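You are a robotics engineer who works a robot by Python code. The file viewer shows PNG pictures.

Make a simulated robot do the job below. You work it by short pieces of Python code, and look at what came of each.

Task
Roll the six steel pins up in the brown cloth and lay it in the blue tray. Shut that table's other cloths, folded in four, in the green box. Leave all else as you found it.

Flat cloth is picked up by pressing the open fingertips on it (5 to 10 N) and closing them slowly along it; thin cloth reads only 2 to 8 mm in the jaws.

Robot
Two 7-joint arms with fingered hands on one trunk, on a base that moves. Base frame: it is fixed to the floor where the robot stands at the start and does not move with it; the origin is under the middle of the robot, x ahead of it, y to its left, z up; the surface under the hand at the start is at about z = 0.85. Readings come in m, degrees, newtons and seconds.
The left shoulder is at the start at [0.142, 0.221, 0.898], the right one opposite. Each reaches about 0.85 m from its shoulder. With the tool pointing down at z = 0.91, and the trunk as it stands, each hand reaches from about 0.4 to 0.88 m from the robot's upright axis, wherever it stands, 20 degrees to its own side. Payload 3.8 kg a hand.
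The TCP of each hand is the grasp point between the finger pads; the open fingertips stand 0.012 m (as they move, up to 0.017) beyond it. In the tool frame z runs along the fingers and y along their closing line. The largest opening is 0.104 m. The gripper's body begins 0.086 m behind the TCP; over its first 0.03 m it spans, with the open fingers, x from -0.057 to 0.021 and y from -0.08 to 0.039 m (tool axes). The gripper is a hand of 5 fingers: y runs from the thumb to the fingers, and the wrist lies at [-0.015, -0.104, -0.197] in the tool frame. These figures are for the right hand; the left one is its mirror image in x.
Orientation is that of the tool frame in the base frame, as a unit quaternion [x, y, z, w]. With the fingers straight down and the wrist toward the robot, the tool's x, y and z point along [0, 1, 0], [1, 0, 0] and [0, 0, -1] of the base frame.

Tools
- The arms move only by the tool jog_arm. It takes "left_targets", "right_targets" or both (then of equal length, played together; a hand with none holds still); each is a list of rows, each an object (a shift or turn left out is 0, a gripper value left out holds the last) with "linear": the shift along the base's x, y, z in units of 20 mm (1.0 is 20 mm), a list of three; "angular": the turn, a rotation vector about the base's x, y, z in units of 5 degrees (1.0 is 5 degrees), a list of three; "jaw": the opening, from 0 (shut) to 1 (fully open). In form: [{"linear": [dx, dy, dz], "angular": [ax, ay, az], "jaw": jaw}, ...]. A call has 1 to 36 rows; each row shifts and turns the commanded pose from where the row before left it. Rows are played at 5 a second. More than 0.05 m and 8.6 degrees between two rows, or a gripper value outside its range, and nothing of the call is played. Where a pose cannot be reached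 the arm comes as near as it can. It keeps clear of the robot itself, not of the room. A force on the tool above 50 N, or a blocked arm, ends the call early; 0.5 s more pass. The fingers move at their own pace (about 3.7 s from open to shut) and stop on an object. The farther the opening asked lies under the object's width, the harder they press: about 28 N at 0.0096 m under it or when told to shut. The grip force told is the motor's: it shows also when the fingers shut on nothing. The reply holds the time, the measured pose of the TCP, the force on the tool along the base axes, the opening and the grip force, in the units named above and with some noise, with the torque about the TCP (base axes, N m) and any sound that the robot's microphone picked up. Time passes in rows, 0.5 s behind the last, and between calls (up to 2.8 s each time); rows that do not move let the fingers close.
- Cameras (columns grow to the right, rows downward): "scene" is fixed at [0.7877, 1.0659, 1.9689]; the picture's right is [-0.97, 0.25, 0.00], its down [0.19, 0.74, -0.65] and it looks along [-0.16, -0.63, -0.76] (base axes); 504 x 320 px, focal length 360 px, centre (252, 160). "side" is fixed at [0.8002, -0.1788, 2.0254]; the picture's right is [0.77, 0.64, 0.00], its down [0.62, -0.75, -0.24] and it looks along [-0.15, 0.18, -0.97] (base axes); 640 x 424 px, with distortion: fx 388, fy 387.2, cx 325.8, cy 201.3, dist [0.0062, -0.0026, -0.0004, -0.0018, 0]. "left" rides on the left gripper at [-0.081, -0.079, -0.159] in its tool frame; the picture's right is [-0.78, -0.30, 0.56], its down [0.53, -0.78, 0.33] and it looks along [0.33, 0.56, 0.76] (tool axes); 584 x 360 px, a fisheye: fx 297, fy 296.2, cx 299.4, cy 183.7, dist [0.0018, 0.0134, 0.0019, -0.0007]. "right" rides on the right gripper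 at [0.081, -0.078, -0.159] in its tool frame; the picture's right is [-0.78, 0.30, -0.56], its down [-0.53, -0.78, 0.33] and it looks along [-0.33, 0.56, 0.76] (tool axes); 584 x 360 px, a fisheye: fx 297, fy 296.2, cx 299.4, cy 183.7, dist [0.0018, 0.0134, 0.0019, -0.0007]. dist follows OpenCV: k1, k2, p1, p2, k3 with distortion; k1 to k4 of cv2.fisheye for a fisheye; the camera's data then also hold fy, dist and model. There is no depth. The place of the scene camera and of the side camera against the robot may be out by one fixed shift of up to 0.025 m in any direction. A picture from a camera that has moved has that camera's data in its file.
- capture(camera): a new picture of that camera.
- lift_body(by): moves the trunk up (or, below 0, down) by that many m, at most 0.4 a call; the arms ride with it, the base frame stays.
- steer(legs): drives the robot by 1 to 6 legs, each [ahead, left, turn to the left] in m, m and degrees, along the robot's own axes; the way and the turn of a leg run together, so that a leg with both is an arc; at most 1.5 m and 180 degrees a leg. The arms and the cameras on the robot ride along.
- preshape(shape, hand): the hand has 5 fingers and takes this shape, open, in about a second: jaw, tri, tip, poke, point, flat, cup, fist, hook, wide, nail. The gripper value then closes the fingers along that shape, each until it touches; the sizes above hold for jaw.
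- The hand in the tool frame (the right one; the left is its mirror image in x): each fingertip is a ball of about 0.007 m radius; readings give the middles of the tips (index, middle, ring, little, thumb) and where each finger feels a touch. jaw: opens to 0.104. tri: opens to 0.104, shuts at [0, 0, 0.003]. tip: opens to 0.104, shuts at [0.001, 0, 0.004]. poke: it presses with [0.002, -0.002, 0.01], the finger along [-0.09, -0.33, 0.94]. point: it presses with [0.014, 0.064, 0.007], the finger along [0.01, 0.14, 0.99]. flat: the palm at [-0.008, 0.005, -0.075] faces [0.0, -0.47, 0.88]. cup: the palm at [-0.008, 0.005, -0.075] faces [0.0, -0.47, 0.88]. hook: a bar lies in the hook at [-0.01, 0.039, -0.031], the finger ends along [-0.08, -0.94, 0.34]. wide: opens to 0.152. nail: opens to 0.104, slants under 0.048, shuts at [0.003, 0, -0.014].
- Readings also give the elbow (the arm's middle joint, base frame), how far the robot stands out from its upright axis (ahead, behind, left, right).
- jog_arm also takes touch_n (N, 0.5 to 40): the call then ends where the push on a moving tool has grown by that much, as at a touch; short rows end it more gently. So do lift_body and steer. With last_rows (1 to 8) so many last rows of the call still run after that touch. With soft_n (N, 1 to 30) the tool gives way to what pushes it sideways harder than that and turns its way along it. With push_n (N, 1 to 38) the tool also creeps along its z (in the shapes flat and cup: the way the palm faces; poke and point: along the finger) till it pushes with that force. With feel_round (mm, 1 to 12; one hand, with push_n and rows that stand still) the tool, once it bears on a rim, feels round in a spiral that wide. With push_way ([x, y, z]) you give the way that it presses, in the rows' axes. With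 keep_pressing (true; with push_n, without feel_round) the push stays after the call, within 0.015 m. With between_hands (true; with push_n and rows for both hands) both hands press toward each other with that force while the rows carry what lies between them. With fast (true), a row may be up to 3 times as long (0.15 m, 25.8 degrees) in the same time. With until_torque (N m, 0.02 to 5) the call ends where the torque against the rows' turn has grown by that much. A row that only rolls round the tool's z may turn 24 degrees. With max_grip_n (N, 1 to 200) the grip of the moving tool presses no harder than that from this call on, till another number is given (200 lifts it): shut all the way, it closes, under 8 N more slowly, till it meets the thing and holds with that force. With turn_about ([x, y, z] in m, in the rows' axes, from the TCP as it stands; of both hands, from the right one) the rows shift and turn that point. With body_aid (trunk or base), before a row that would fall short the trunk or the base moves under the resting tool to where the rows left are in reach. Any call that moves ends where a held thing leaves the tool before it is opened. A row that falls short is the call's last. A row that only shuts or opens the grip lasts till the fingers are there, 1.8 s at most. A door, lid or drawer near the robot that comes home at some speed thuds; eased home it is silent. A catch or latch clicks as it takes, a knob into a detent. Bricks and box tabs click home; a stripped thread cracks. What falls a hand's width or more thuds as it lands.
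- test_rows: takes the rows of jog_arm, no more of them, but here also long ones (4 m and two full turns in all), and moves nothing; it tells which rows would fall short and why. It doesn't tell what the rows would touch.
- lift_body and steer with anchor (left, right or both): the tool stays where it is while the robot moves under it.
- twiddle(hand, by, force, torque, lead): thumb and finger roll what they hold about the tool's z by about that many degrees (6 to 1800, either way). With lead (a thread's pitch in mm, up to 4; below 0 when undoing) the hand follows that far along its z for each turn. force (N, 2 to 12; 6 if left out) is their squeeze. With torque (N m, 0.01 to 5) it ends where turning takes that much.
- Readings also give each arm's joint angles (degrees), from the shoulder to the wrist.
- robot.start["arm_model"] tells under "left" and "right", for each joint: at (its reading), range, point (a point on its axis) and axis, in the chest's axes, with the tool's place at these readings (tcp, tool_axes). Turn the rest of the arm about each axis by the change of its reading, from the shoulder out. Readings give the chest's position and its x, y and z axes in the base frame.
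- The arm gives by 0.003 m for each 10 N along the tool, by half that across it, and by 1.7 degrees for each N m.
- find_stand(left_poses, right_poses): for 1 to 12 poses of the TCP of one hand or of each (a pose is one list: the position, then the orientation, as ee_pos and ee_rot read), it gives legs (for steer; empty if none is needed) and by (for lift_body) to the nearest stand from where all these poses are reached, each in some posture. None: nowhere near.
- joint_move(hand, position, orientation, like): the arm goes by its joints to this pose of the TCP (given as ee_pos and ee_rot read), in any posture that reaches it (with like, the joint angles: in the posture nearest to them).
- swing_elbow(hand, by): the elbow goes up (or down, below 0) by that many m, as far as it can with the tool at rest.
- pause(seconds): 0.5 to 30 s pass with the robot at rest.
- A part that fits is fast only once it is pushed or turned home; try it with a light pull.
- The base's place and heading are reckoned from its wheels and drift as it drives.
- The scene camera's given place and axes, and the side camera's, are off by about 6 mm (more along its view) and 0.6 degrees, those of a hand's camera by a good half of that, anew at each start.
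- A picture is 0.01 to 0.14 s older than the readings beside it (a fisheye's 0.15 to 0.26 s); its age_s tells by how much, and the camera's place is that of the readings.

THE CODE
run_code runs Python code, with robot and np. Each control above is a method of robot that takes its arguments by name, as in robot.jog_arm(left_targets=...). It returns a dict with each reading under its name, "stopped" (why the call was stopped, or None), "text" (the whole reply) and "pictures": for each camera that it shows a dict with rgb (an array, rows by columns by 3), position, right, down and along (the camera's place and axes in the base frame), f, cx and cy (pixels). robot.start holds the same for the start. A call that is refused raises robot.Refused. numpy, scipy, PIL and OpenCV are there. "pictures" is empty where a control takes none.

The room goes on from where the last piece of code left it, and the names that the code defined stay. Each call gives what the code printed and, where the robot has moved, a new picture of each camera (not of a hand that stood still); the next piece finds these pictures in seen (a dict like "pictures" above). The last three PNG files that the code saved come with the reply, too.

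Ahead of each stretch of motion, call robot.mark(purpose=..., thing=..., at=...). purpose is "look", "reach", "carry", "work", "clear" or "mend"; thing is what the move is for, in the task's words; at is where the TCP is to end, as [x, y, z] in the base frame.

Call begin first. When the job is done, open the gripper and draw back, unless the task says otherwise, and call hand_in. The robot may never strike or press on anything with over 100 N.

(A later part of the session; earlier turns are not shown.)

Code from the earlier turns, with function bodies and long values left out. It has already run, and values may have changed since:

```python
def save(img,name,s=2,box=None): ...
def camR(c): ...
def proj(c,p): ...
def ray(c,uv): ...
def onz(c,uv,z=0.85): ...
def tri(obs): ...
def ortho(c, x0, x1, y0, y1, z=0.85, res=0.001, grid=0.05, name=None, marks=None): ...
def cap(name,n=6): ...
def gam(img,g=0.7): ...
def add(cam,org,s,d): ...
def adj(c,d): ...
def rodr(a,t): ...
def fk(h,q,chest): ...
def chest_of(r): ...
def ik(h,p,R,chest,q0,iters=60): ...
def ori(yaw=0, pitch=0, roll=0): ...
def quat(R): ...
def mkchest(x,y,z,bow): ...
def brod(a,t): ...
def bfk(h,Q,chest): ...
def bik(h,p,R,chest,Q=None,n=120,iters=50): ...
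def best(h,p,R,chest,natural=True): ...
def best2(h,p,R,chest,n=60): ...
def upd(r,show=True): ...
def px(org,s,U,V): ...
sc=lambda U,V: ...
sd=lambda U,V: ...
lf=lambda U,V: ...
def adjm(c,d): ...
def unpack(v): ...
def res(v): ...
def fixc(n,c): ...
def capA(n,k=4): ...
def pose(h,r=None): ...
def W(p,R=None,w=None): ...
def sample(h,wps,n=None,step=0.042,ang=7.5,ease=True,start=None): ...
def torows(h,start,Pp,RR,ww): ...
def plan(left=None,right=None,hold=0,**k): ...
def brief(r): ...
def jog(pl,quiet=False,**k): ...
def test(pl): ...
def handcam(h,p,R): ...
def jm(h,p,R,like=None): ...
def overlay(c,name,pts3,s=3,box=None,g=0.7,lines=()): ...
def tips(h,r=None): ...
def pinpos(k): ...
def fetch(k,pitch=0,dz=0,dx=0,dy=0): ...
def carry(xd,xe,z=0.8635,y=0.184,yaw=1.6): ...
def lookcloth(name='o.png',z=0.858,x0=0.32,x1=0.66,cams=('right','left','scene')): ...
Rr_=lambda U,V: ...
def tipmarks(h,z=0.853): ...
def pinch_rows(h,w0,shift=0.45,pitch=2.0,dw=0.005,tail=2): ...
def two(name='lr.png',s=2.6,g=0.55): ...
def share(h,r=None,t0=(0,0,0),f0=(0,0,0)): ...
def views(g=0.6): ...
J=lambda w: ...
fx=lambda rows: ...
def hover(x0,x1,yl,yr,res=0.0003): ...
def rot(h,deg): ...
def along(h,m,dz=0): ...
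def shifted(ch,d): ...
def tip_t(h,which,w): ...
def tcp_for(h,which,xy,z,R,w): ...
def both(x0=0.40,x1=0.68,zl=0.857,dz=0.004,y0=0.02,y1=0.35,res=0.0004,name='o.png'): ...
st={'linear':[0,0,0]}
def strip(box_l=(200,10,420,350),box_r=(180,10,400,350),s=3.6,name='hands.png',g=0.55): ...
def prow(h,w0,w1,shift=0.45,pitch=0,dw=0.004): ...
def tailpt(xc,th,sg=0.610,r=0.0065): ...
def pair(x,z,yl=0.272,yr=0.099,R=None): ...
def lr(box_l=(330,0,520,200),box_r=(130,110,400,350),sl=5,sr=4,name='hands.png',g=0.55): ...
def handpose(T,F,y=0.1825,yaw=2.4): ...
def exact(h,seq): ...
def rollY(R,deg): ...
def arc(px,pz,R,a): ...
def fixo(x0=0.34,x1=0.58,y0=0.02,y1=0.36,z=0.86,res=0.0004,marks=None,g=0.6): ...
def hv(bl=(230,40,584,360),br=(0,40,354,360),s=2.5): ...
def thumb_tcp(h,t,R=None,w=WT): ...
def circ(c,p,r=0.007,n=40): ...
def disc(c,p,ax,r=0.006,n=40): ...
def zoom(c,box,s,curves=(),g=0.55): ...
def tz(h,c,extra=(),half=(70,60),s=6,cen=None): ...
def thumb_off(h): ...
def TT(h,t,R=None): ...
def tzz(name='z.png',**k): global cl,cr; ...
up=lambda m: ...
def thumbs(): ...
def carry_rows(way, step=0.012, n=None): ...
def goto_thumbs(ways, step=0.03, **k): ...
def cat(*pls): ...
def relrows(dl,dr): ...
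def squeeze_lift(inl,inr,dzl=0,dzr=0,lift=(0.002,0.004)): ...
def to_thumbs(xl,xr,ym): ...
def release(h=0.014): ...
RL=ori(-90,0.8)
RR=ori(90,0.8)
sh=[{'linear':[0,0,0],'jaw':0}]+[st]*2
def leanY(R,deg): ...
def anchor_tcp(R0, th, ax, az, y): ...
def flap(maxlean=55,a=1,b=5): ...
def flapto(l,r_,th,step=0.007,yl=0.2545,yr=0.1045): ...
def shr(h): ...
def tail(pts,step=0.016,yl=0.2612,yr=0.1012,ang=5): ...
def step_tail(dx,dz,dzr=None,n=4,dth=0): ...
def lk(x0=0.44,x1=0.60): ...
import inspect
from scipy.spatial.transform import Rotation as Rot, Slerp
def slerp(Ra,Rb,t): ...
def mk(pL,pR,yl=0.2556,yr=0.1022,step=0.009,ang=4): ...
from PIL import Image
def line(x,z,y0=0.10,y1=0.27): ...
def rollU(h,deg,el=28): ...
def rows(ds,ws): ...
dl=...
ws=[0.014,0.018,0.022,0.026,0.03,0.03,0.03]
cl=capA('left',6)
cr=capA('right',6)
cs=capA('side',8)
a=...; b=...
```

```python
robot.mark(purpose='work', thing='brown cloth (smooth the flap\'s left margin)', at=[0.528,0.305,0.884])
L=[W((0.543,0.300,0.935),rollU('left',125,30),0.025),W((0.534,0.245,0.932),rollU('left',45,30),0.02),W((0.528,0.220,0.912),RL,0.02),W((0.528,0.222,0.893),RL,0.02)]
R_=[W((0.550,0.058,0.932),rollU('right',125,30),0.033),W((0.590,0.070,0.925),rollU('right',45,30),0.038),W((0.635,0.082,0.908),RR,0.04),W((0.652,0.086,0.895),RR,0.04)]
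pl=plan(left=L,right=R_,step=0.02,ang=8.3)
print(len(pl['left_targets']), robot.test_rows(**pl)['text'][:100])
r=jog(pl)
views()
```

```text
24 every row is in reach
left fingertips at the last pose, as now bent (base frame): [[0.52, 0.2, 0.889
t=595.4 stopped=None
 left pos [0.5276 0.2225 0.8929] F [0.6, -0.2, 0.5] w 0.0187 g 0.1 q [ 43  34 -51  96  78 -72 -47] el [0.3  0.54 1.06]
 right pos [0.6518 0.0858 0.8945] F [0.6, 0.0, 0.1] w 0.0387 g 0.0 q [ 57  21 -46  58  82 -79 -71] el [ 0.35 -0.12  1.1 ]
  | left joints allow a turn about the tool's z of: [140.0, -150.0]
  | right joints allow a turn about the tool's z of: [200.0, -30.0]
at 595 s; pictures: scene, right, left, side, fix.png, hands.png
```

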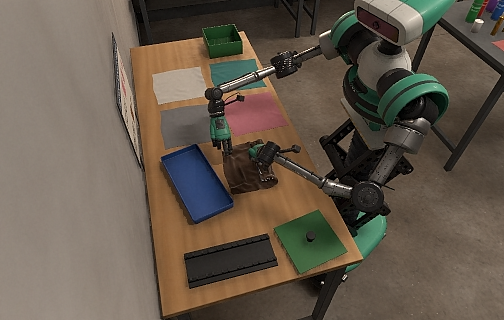

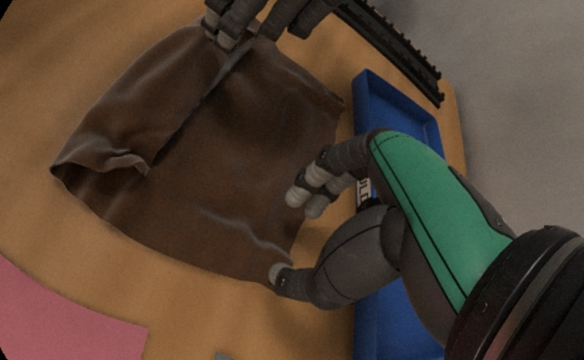

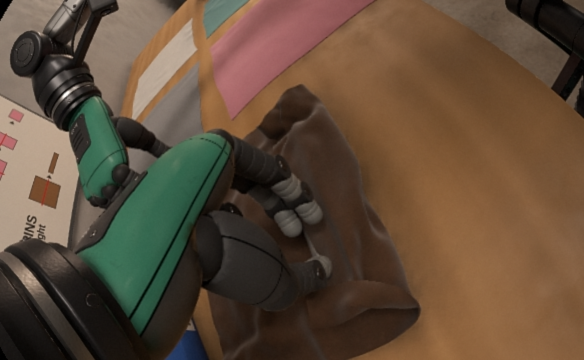

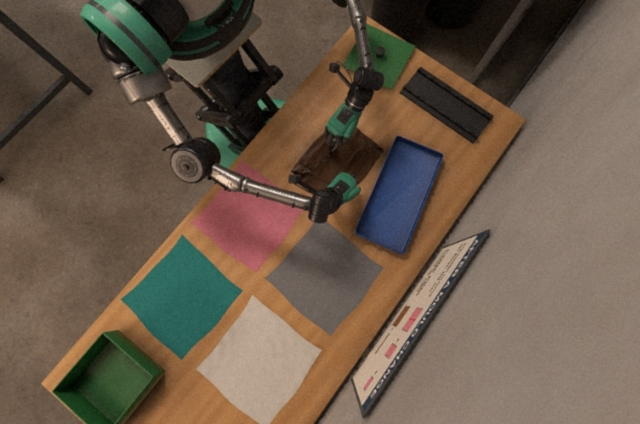

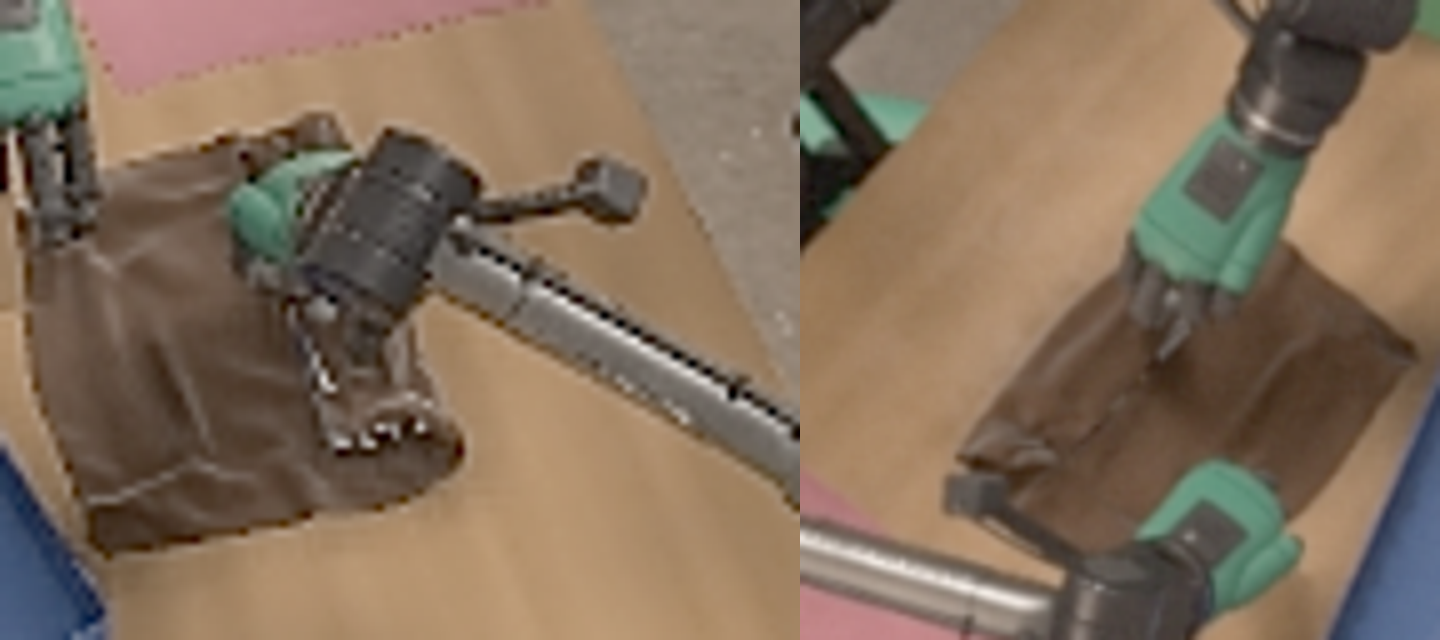

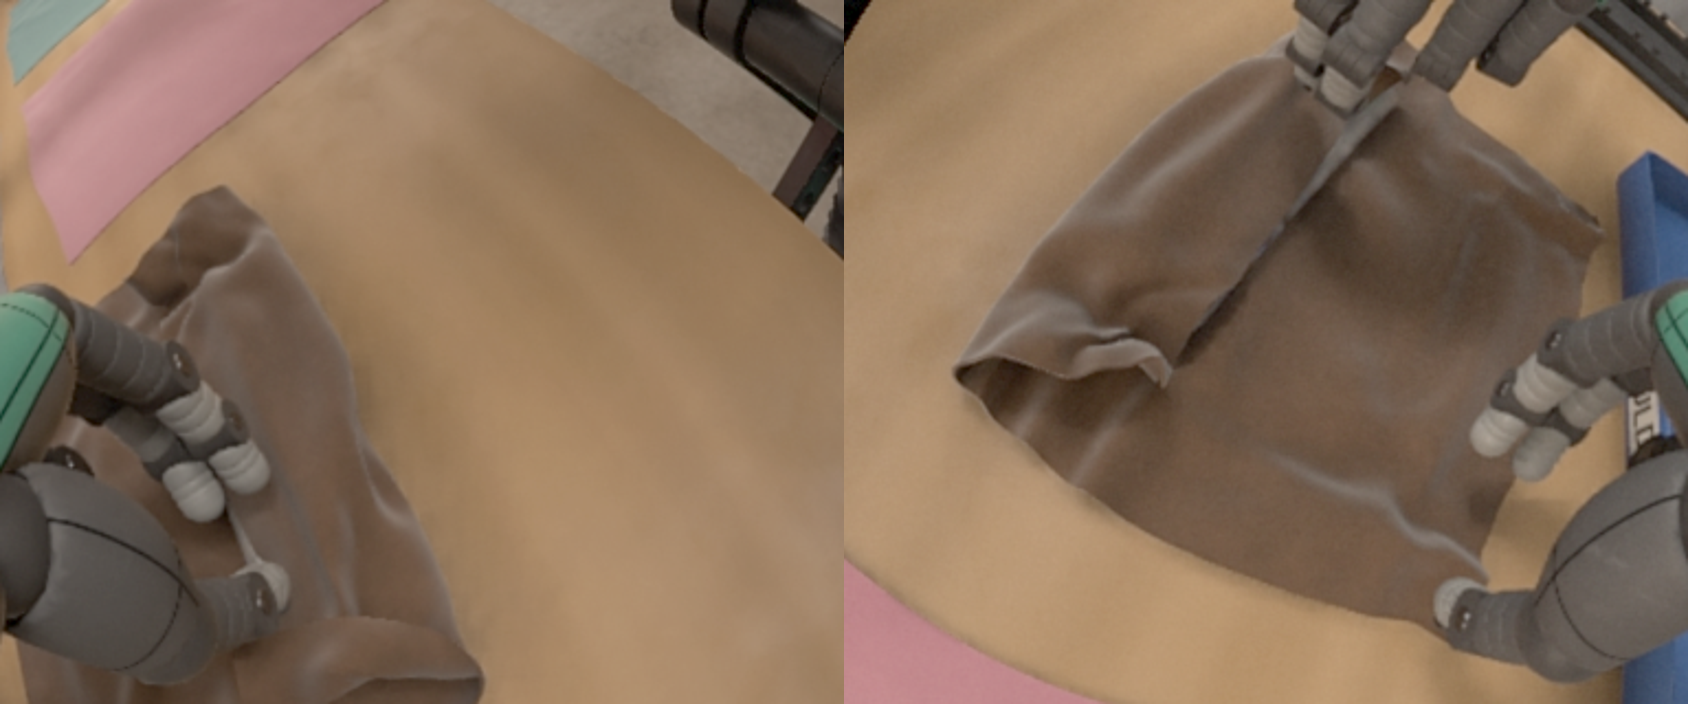

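```python
L=[W((0.528,0.25,0.8905),RL,0.02),W((0.527,0.288,0.890),RL,0.02),W((0.526,0.308,0.880),RL,0.02),W((0.530,0.325,0.880),RL,0.02)]
pl=plan(left=L,step=0.012,ang=8)
r=jog(pl)
views()
```

```text
t=598.0 stopped=None
 left pos [0.5306 0.3252 0.8803] F [0.0, -0.5, 0.2] w 0.0187 g 0.1 q [ 37  46 -45  96  88 -72 -61] el [0.26 0.6  1.08]
 right pos [0.6517 0.0858 0.8944] F [0.5, -0.1, 0.1] w 0.0387 g 0.1 q [ 56  21 -46  58  82 -78 -71] el [ 0.35 -0.12  1.1 ]
  | left joints allow a turn about the tool's z of: [130.0, -170.0]
at 598 s; pictures: scene, left, side, fix.png, hands.png
```

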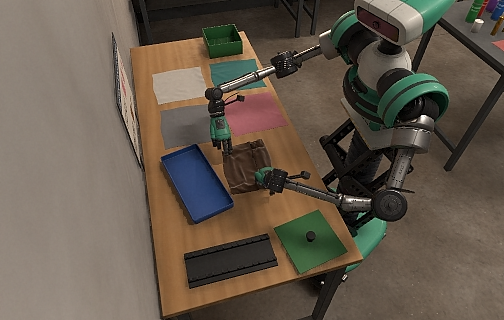

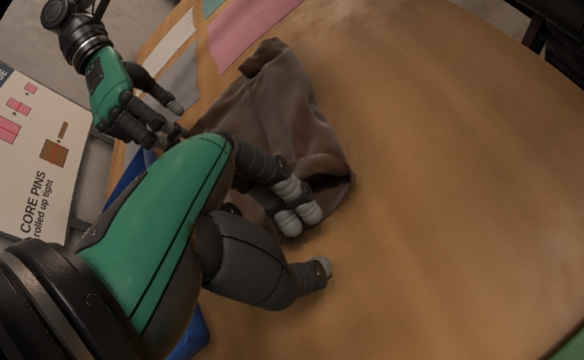

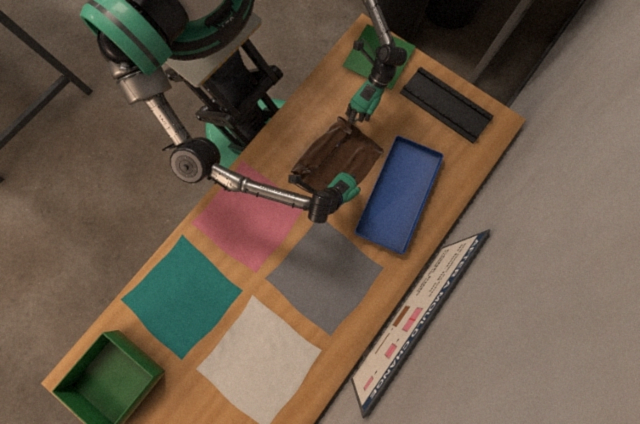

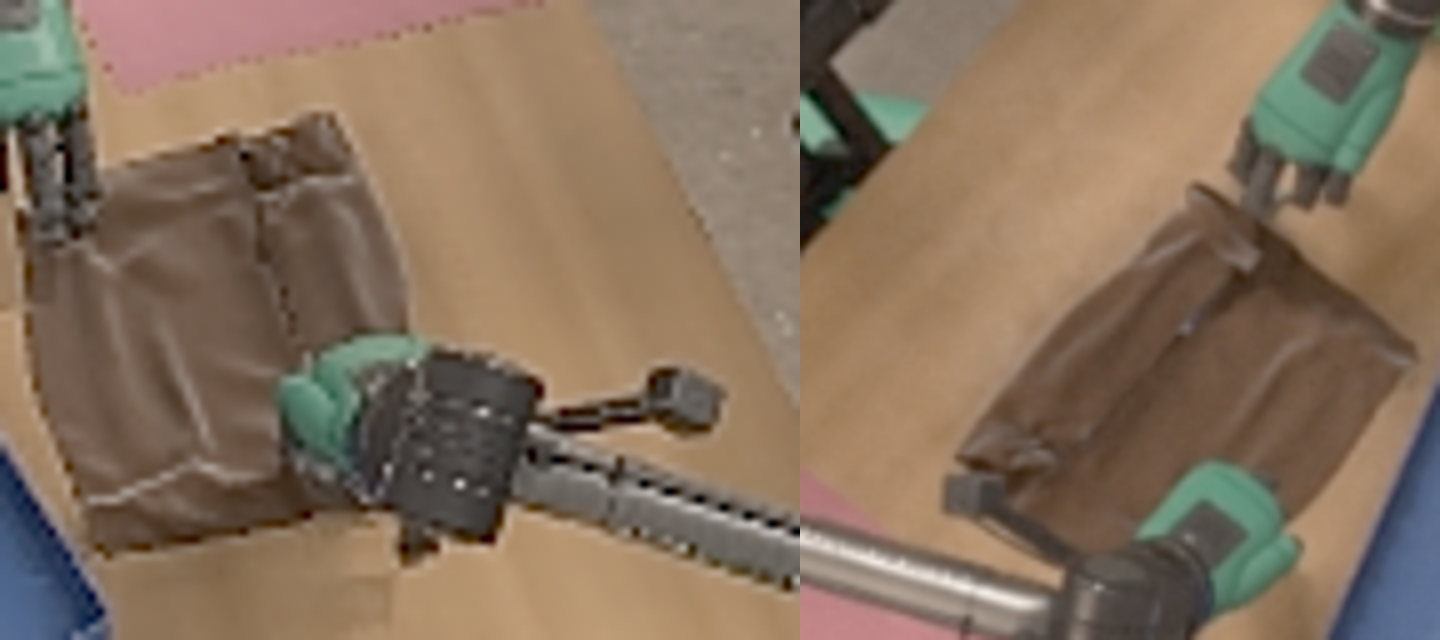

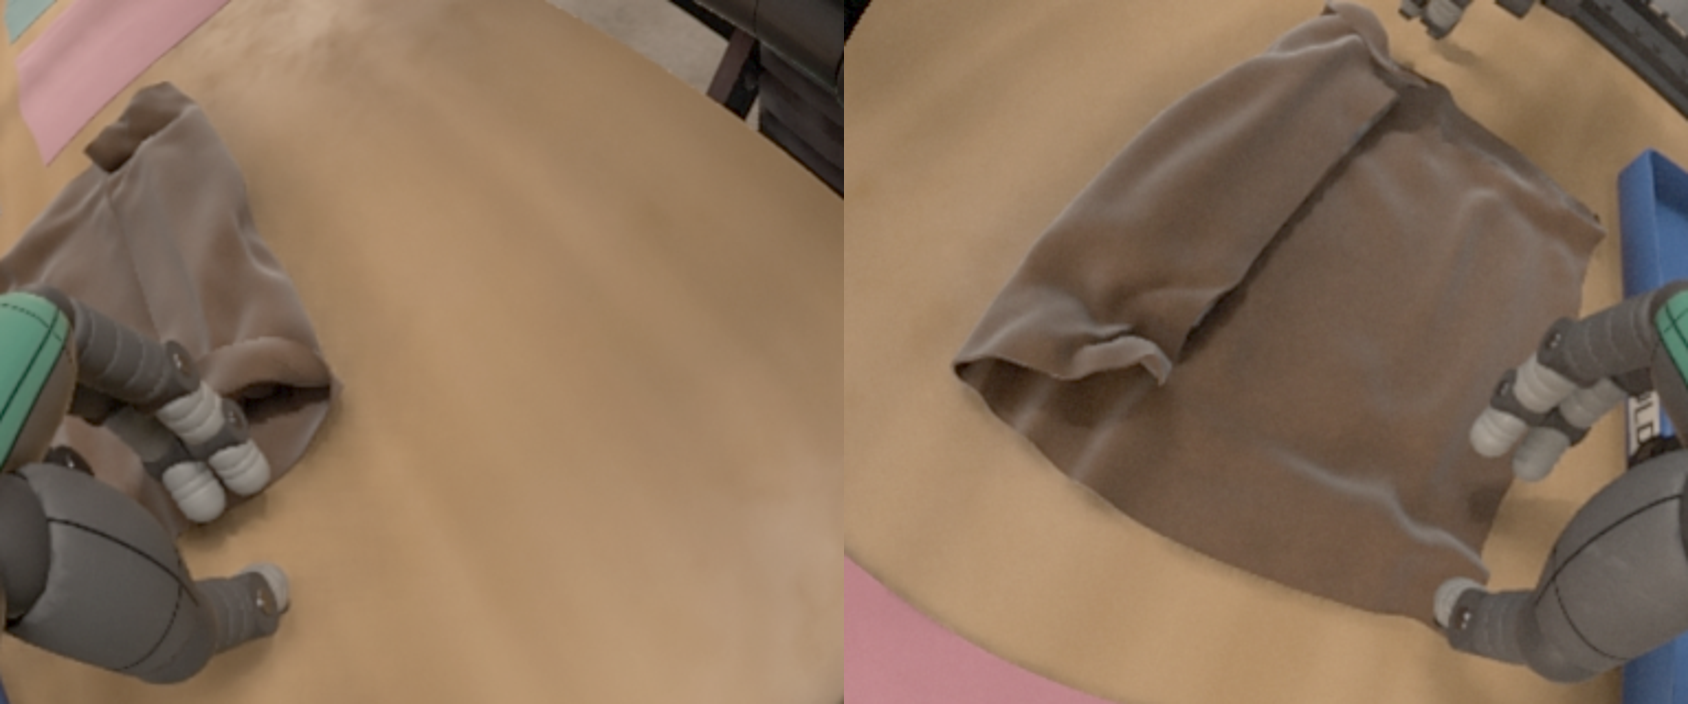

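```python
robot.mark(purpose='reach', thing='brown cloth (far corners)', at=[0.652,0.262,0.8625])
L=[W((0.565,0.315,0.893),RL,0.028),W((0.625,0.275,0.896),RL,0.038),W((0.648,0.264,0.889),RL,0.04)]
r=jog(plan(left=L,step=0.022,ang=8))
both(0.46,0.70,zl=0.853,res=0.00035,y0=0.03,y1=0.33)
fixo(0.44,0.70,0.02,0.34,z=0.858,res=0.0004)
```

```text
t=600.0 stopped=None
 left pos [0.6481 0.2628 0.8893] F [0.0, 0.0, 0.1] w 0.0370 g 0.0 q [ 56  21 -49  59  83 -76 -69] el [0.36 0.49 1.1 ]
 right pos [0.6518 0.0856 0.8944] F [0.4, 0.0, 0.2] w 0.0387 g 0.0 q [ 56  21 -46  58  82 -78 -71] el [ 0.35 -0.12  1.1 ]
  | left joints allow a turn about the tool's z of: [30.0, -200.0]
at 600 s; pictures: scene, left, side, o.png, fo.png
```

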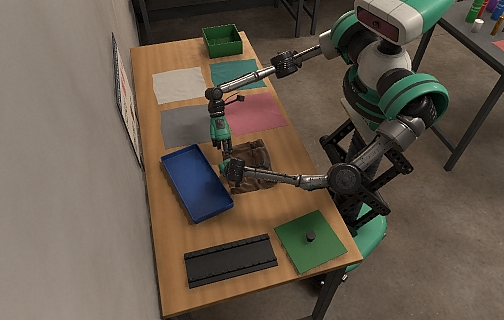

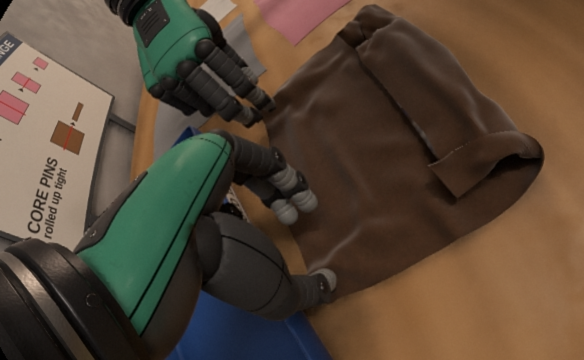

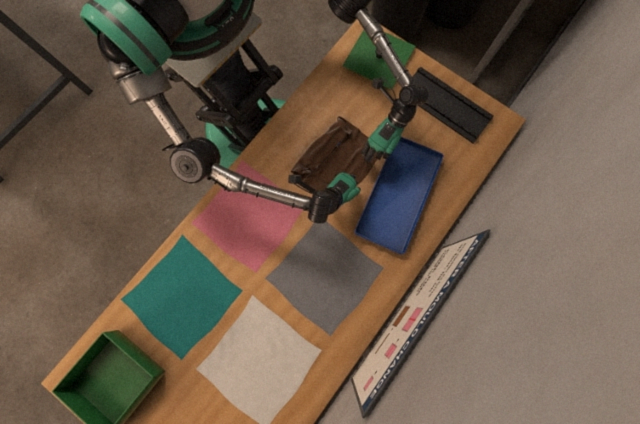

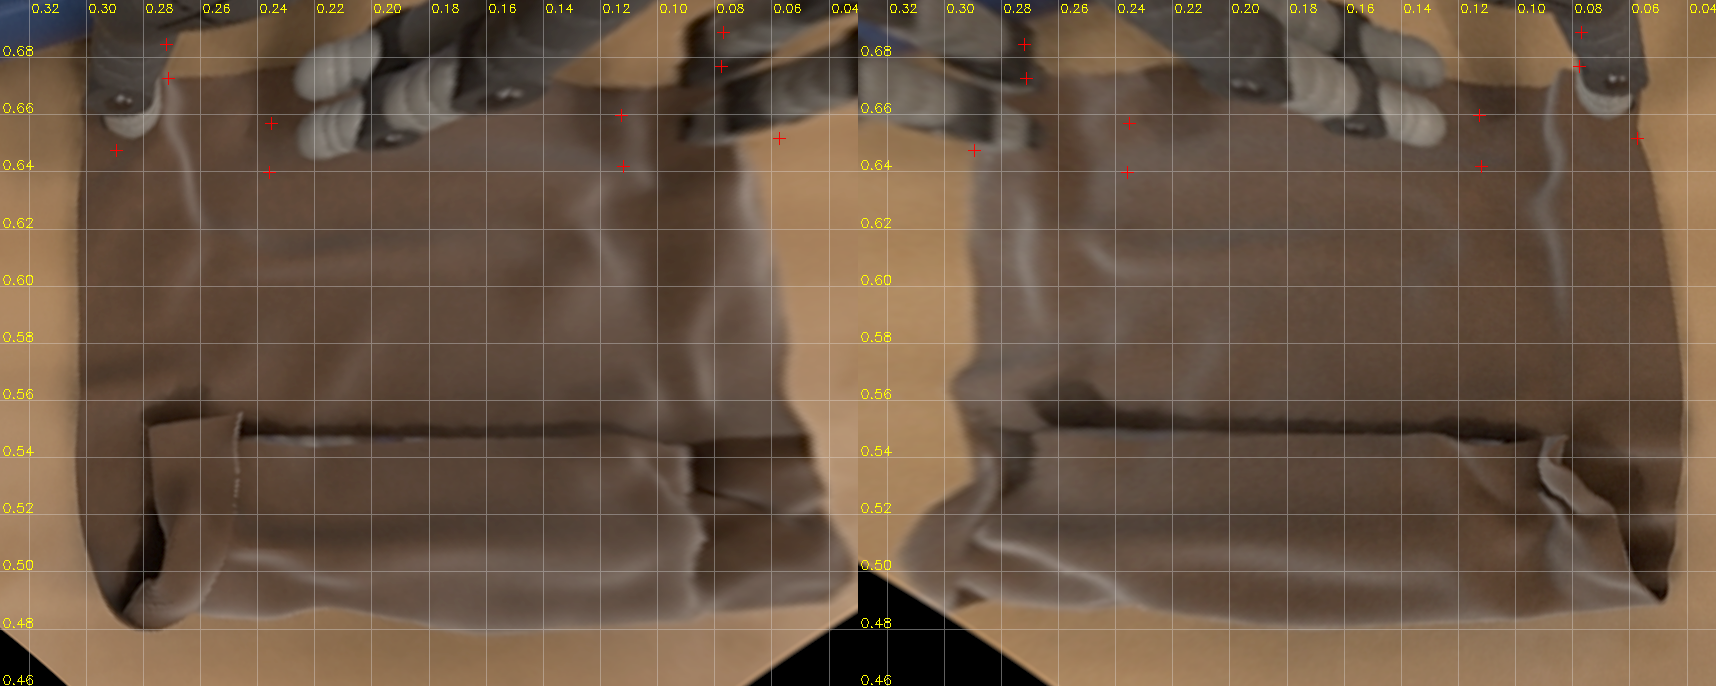

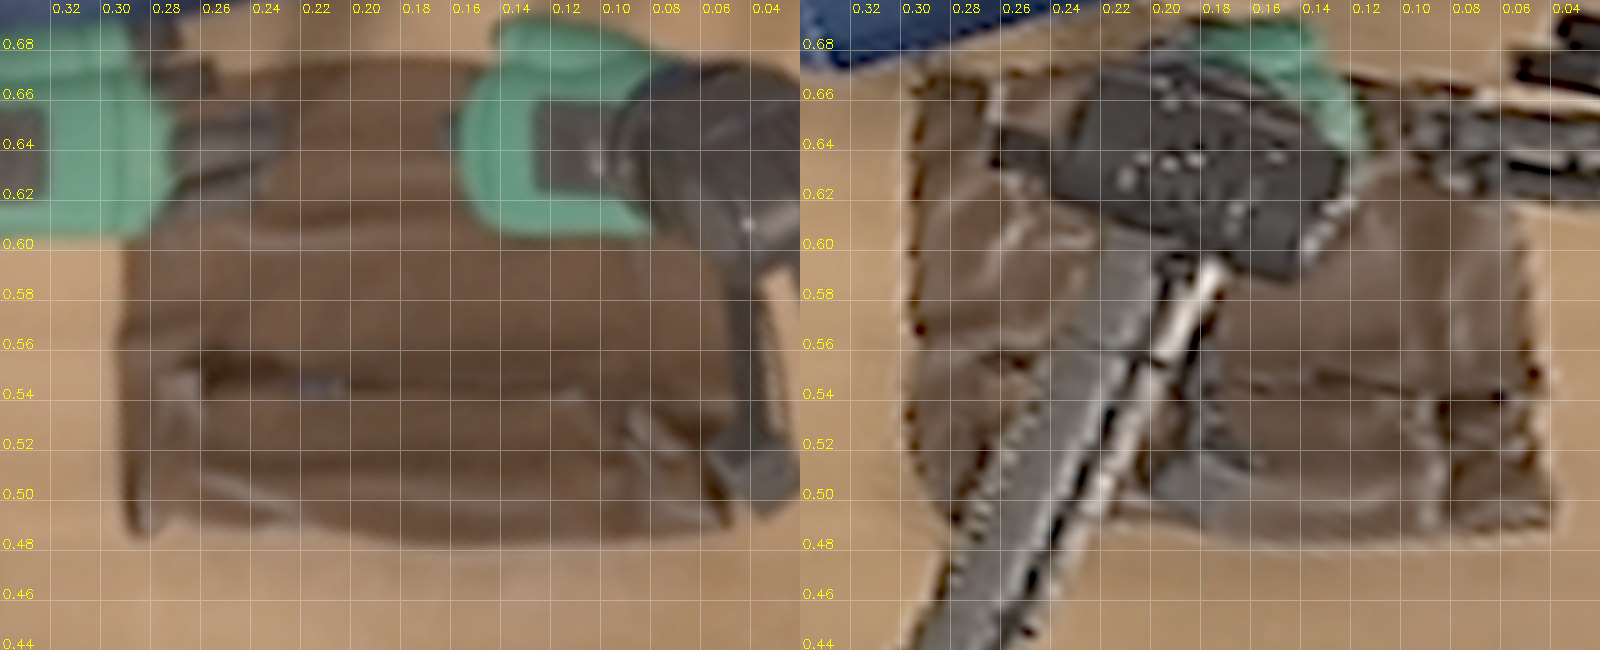

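```python
r=jog(plan(left=[W((0.654,0.2635,0.875),RL,0.04),W((0.654,0.2635,0.8625),RL,0.04)],right=[W((0.651,0.0925,0.879),RR,0.04),W((0.651,0.0925,0.8665),RR,0.04)],step=0.012),quiet=True)
print(r['left_force'],r['right_force'],tips('left')[[0,1,4]],tips('right')[[0,1,4]])
robot.mark(purpose='work', thing='brown cloth (pinch the far corners)', at=[0.654,0.252,0.861])
r=jog(dict(left_targets=[st]*3,right_targets=[st]*3),quiet=True,push_n=9,max_grip_n=15)
print(pose('left')[0],pose('right')[0],r['left_force'],r['right_force'])
r=jog(dict(left_targets=prow('left',0.04,0.016,pitch=-0.7),right_targets=prow('right',0.04,0.016,pitch=-0.7)),quiet=True,push_n=9)
r=jog(dict(left_targets=sh,right_targets=sh),push_n=5,max_grip_n=15)
hv((200,0,584,360),(0,0,384,360),2.2)
```

```text
[0.5, 0.1, 0.4] [0.8, 0.3, 0.5] [[0.6457 0.237  0.8586]
 [0.6629 0.2363 0.8591]
 [0.6538 0.2906 0.8581]] [[0.6417 0.1192 0.8629]
 [0.6598 0.1197 0.8624]
 [0.6514 0.0646 0.8642]]
[0.6535 0.2639 0.859 ] [0.6515 0.0934 0.8659] [0.1, -0.2, 7.3] [0.3, -0.9, 9.4]
t=605.6 stopped=None
 left pos [0.6539 0.2517 0.8585] F [1.3, -3.4, 5.1] w 0.0036 g 15.2 q [ 56  17 -50  51  82 -74 -73] el [0.36 0.46 1.09]
 right pos [0.6512 0.1059 0.8651] F [0.2, 2.6, 5.7] w 0.0061 g 15.3 q [ 56  17 -48  53  80 -75 -73] el [ 0.36 -0.11  1.09]
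  | left_mean force: [0.99, -3.64, 6.11]
  | right_mean force: [1.01, 2.8, 6.01]
  | left joints allow a turn about the tool's z of: [20.0, -180.0]
  | right joints allow a turn about the tool's z of: [190.0, -20.0]
at 606 s; pictures: scene, right, left, side, hands.png
```

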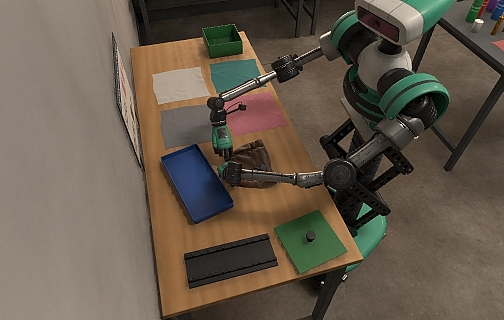

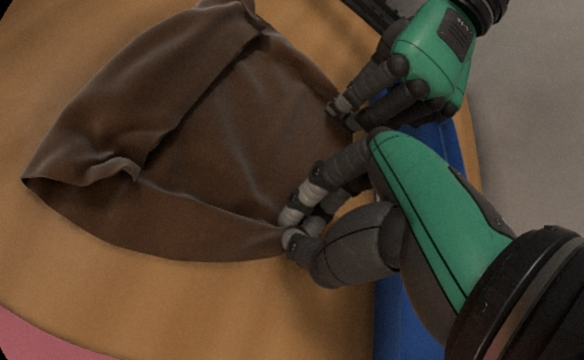

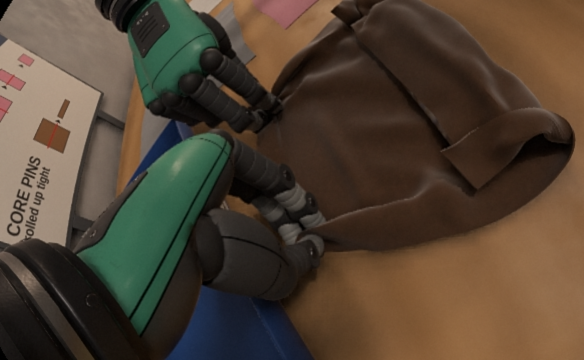

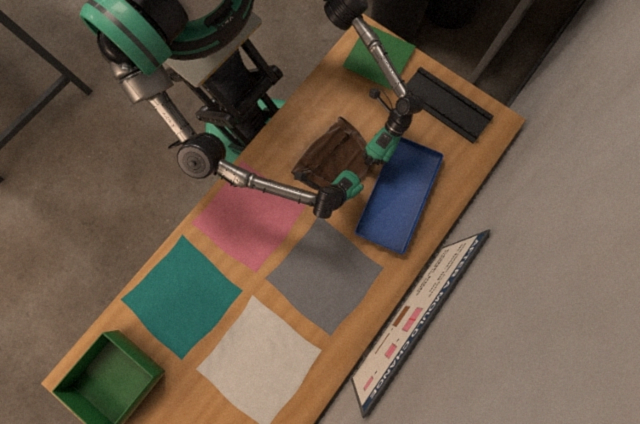

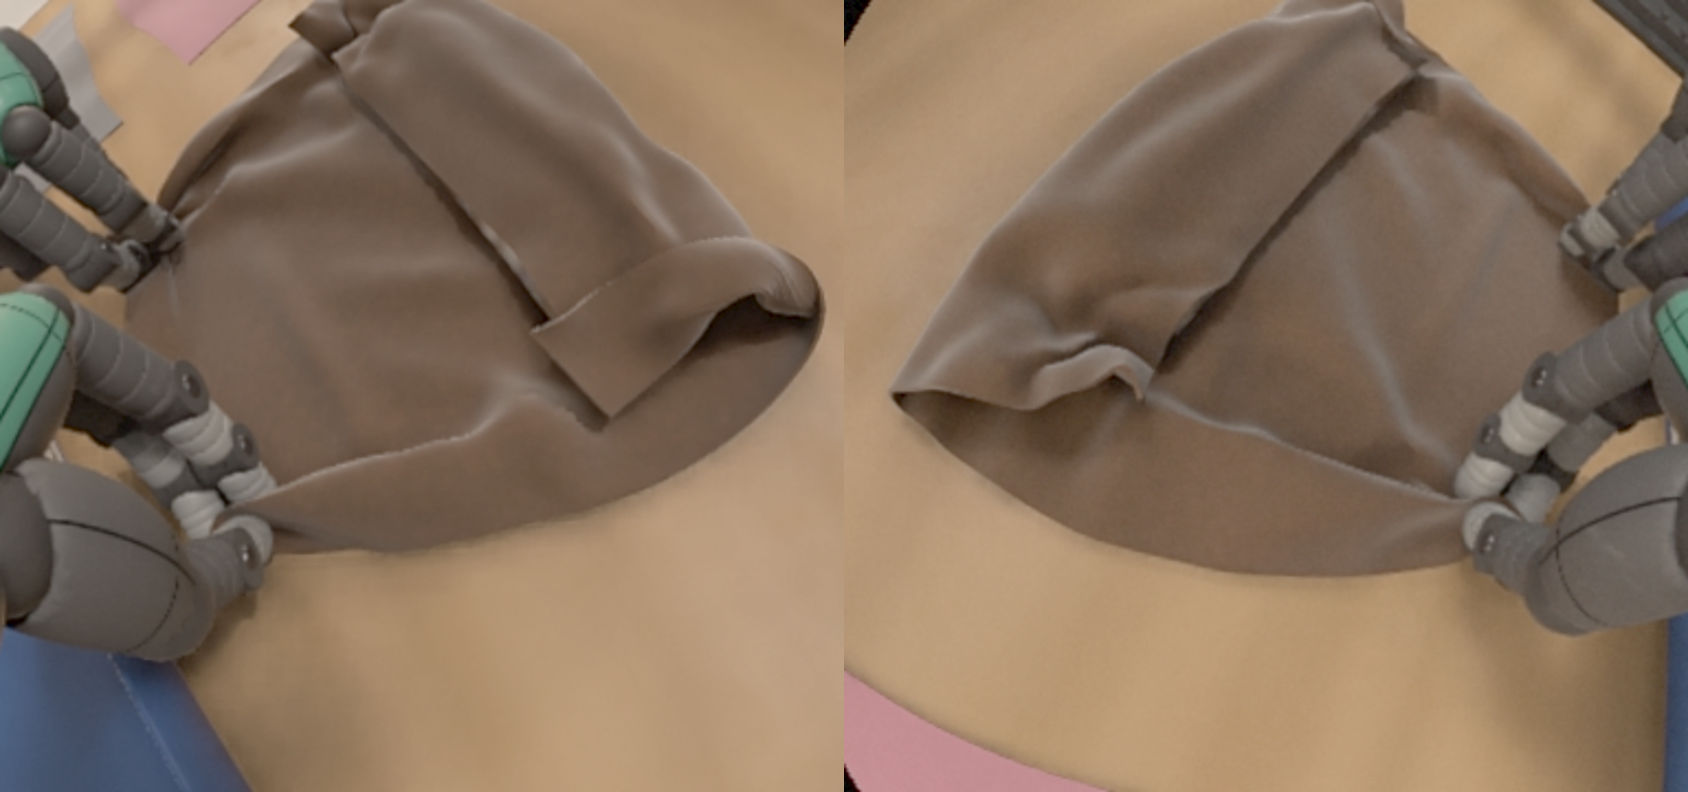

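```python
RL1=pose('left')[1]; RR1=pose('right')[1]
def rollV(h,deg,el=35):
    s=1 if h=='left' else -1
    u=np.array([0,s*np.sin(np.radians(el)),np.cos(np.radians(el))])*s
    R0=RL1 if h=='left' else RR1
    return Rot.from_rotvec(u*np.radians(deg)).as_matrix()@R0
def tailplan(thmax,el):
    ths=[-3,-0.15*thmax,-0.38*thmax,-0.65*thmax,-0.88*thmax,-thmax]
    PL=[(0.641,0.251,0.879),(0.600,0.251,0.920),(0.550,0.252,0.935),(0.508,0.255,0.927),(0.483,0.259,0.905),(0.473,0.261,0.888)]
    PR=[(0.639,0.1065,0.884),(0.600,0.1065,0.923),(0.553,0.1055,0.936),(0.514,0.102,0.928),(0.491,0.098,0.908),(0.481,0.096,0.893)]
    return [W(p,rollV('left',t,el)) for p,t in zip(PL,ths)],[W(p,rollV('right',t,el)) for p,t in zip(PR,ths)]
for thmax,el in [(110,45),(130,40),(150,35),(170,33)]:
    L,R_=tailplan(thmax,el)
    pl=plan(left=L,right=R_,step=0.016,ang=8)
    Rl=L[-1]['R']
    print(thmax,el,len(pl['left_targets']),'hem',np.round(Rl[:,0],2),'z',np.round(Rl[:,2],2),'cam',np.round(Rl@[-0.081,-0.079,-0.159],3),'kn',np.round(Rl@[0,0.045,-0.06],3),robot.test_rows(**pl)['text'][:600])
print(robot.start['arm_model']['left'])
```

```text
110 45 19 hem [-0.35 -0.66  0.67] z [ 0.66 -0.68 -0.33] cam [-0.024  0.187  0.051] kn [-0.07   0.026 -0.01 ] every row is in reach
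left fingertips at the last pose, as now bent (base frame): [[0.474, 0.264, 0.871], [0.469, 0.253, 0.886], [0.425, 0.291, 0.926], [0.418, 0.287, 0.936], [0.477, 0.265, 0.885]]
right fingertips at the last pose, as now bent (base frame): [[0.48, 0.094, 0.877], [0.474, 0.104, 0.889], [0.433, 0.065, 0.931], [0.426, 0.07, 0.941], [0.485, 0.093, 0.891]]
130 40 21 hem [-0.65 -0.58  0.49] z [ 0.48 -0.81 -0.32] cam [0.022 0.179 0.075] kn [-0.056  0.047 -0.017] left hand would fall short: row 20 (row 20: joint 7 at its end (1 is at the shoulder); short by 0.004 m and 4.0 degrees; another posture of the arm reaches the last pose; with body_aid the robot looks for a place from which the rows are in reach)
right hand would fall short: row 20 (row 20: joint 7 at its end (1 is at the shoulder); short by 0.006 m and 5.0 degrees; another posture of the arm reaches the last pose; with body_aid the robot looks for a place from which the rows are in reach)
left fingertips at the last pose, as now bent (base frame): [[0.477, 0.265, 0.871], [0.466, 0.255, 0.884]
150 35 23 hem [-0.87 -0.4   0.29] z [ 0.28 -0.88 -0.39] cam [0.059 0.152 0.108] kn [-0.035  0.064 -0.016] left hand would fall short: row 20, 21, 22 (row 20: joint 7 at its end (1 is at the shoulder); short by 0.006 m and 6.0 degrees; another posture of the arm reaches the last pose; with body_aid the robot looks for a place from which the rows are in reach)
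right hand would fall short: row 20, 21, 22 (row 20: joint 7 at its end (1 is at the shoulder); short by 0.004 m and 6.0 degrees; another posture of the arm reaches the last pose; with body_aid the robot looks for a place from which the rows are in reach)
left fingertips at the last pose, as now bent (base frame): [[0.479, 0.265, 0.873], [0.46
170 33 25 hem [-0.99 -0.14  0.1 ] z [ 0.09 -0.9  -0.42] cam [0.077 0.123 0.13 ] kn [-0.012  0.072 -0.016] left hand would fall short: row 20, 21, 22, 23, 24 (row 20: joint 7 at its end (1 is at the shoulder); short by 0.006 m and 7.0 degrees; another posture of the arm reaches the last pose; with body_aid the robot looks for a place from which the rows are in reach)
right hand would fall short: row 20, 21, 22, 23, 24 (row 20: joint 7 at its end (1 is at the shoulder); short by 0.006 m and 7.0 degrees; another posture of the arm reaches the last pose; with body_aid the robot looks for a place from which the rows are in reach)
left fingertips at the last pose, as now bent (base frame): [[0.482, 0.26
{'at': [-47.66, 74.51, 140.65, 120.08, 110.76, -111.44, 20.74], 'range': [[-66.0, 170.0], [-23.0, 147.0], [-147.0, 147.0], [2.0, 144.0], [-164.0, 164.0], [-115.0, 115.0], [-172.0, 172.0]], 'point': [[0.0396, 0.152, 0.0001], [0.0396, 0.221, 0.0001], [0.0223, 0.3054, -0.0156], [-0.0201, 0.5074, -0.0233], [-0.0222, 0.4993, 0.0854], [-0.0135, 0.4242, 0.2953], [0.0362, 0.4242, 0.2718]], 'axis': [[0.0001, -1.0, -0.0001], [0.6738, 0.0001, -0.7389], [0.1974, -0.9637, 0.1798], [0.9779, 0.2066, 0.0337], [-0.0387, 0.3366, -0.9409], [-0.1543, -0.9323, -0.3272], [-0.9048, 0.0003, 0.4258]], 'slides': [False, False, False, False, False, False, False], 'tcp': [0.1708, 0.4094, 0.1694], 'tool_axes': [[0.0038, 1.0, 0.0073], [0.8846, -0.0067, 0.4663], [0.4664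, 0.0047, -0.8846]]}
at 609 s; pictures: scene, side
```

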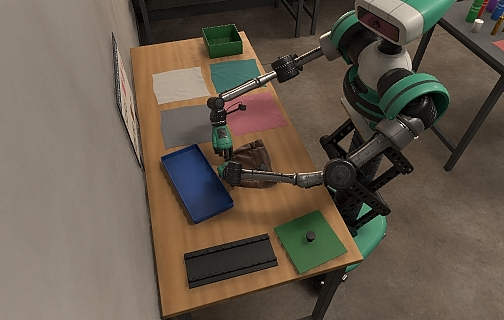

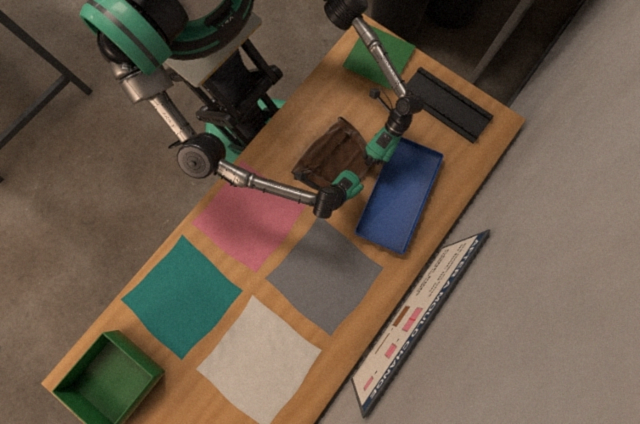

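```python
robot.mark(purpose='work', thing='brown cloth (wrap the tail over the pins)', at=[0.473,0.261,0.888])
L,R_=tailplan(115,45)
pl=plan(left=L[:5],right=R_[:5],step=0.013,ang=7,hold=3)
print(len(pl['left_targets']))
r=jog(pl)
views()
fixo(0.42,0.62,0.02,0.34,z=0.862,res=0.0004)
```

```text
24
t=613.5 stopped=None
 left pos [0.4826 0.2607 0.9017] F [-0.2, -0.2, 0.2] w 0.0025 g 15.1 q [  22   61  -48  122   83  -45 -151] el [0.19 0.65 1.1 ]
 right pos [0.4912 0.0962 0.9042] F [1.3, 1.1, 0.4] w 0.0029 g 15.2 q [  20   59  -44  120   83  -49 -152] el [ 0.19 -0.28  1.09]
  | left_mean force: [-0.23, -0.54, 0.22]
  | right_mean force: [1.31, 1.1, 0.35]
  | left joints allow a turn about the tool's z of: [160.0, -190.0]
  | right joints allow a turn about the tool's z of: [200.0, -160.0]
at 614 s; pictures: scene, right, left, side, fix.png, hands.png, fo.png
```

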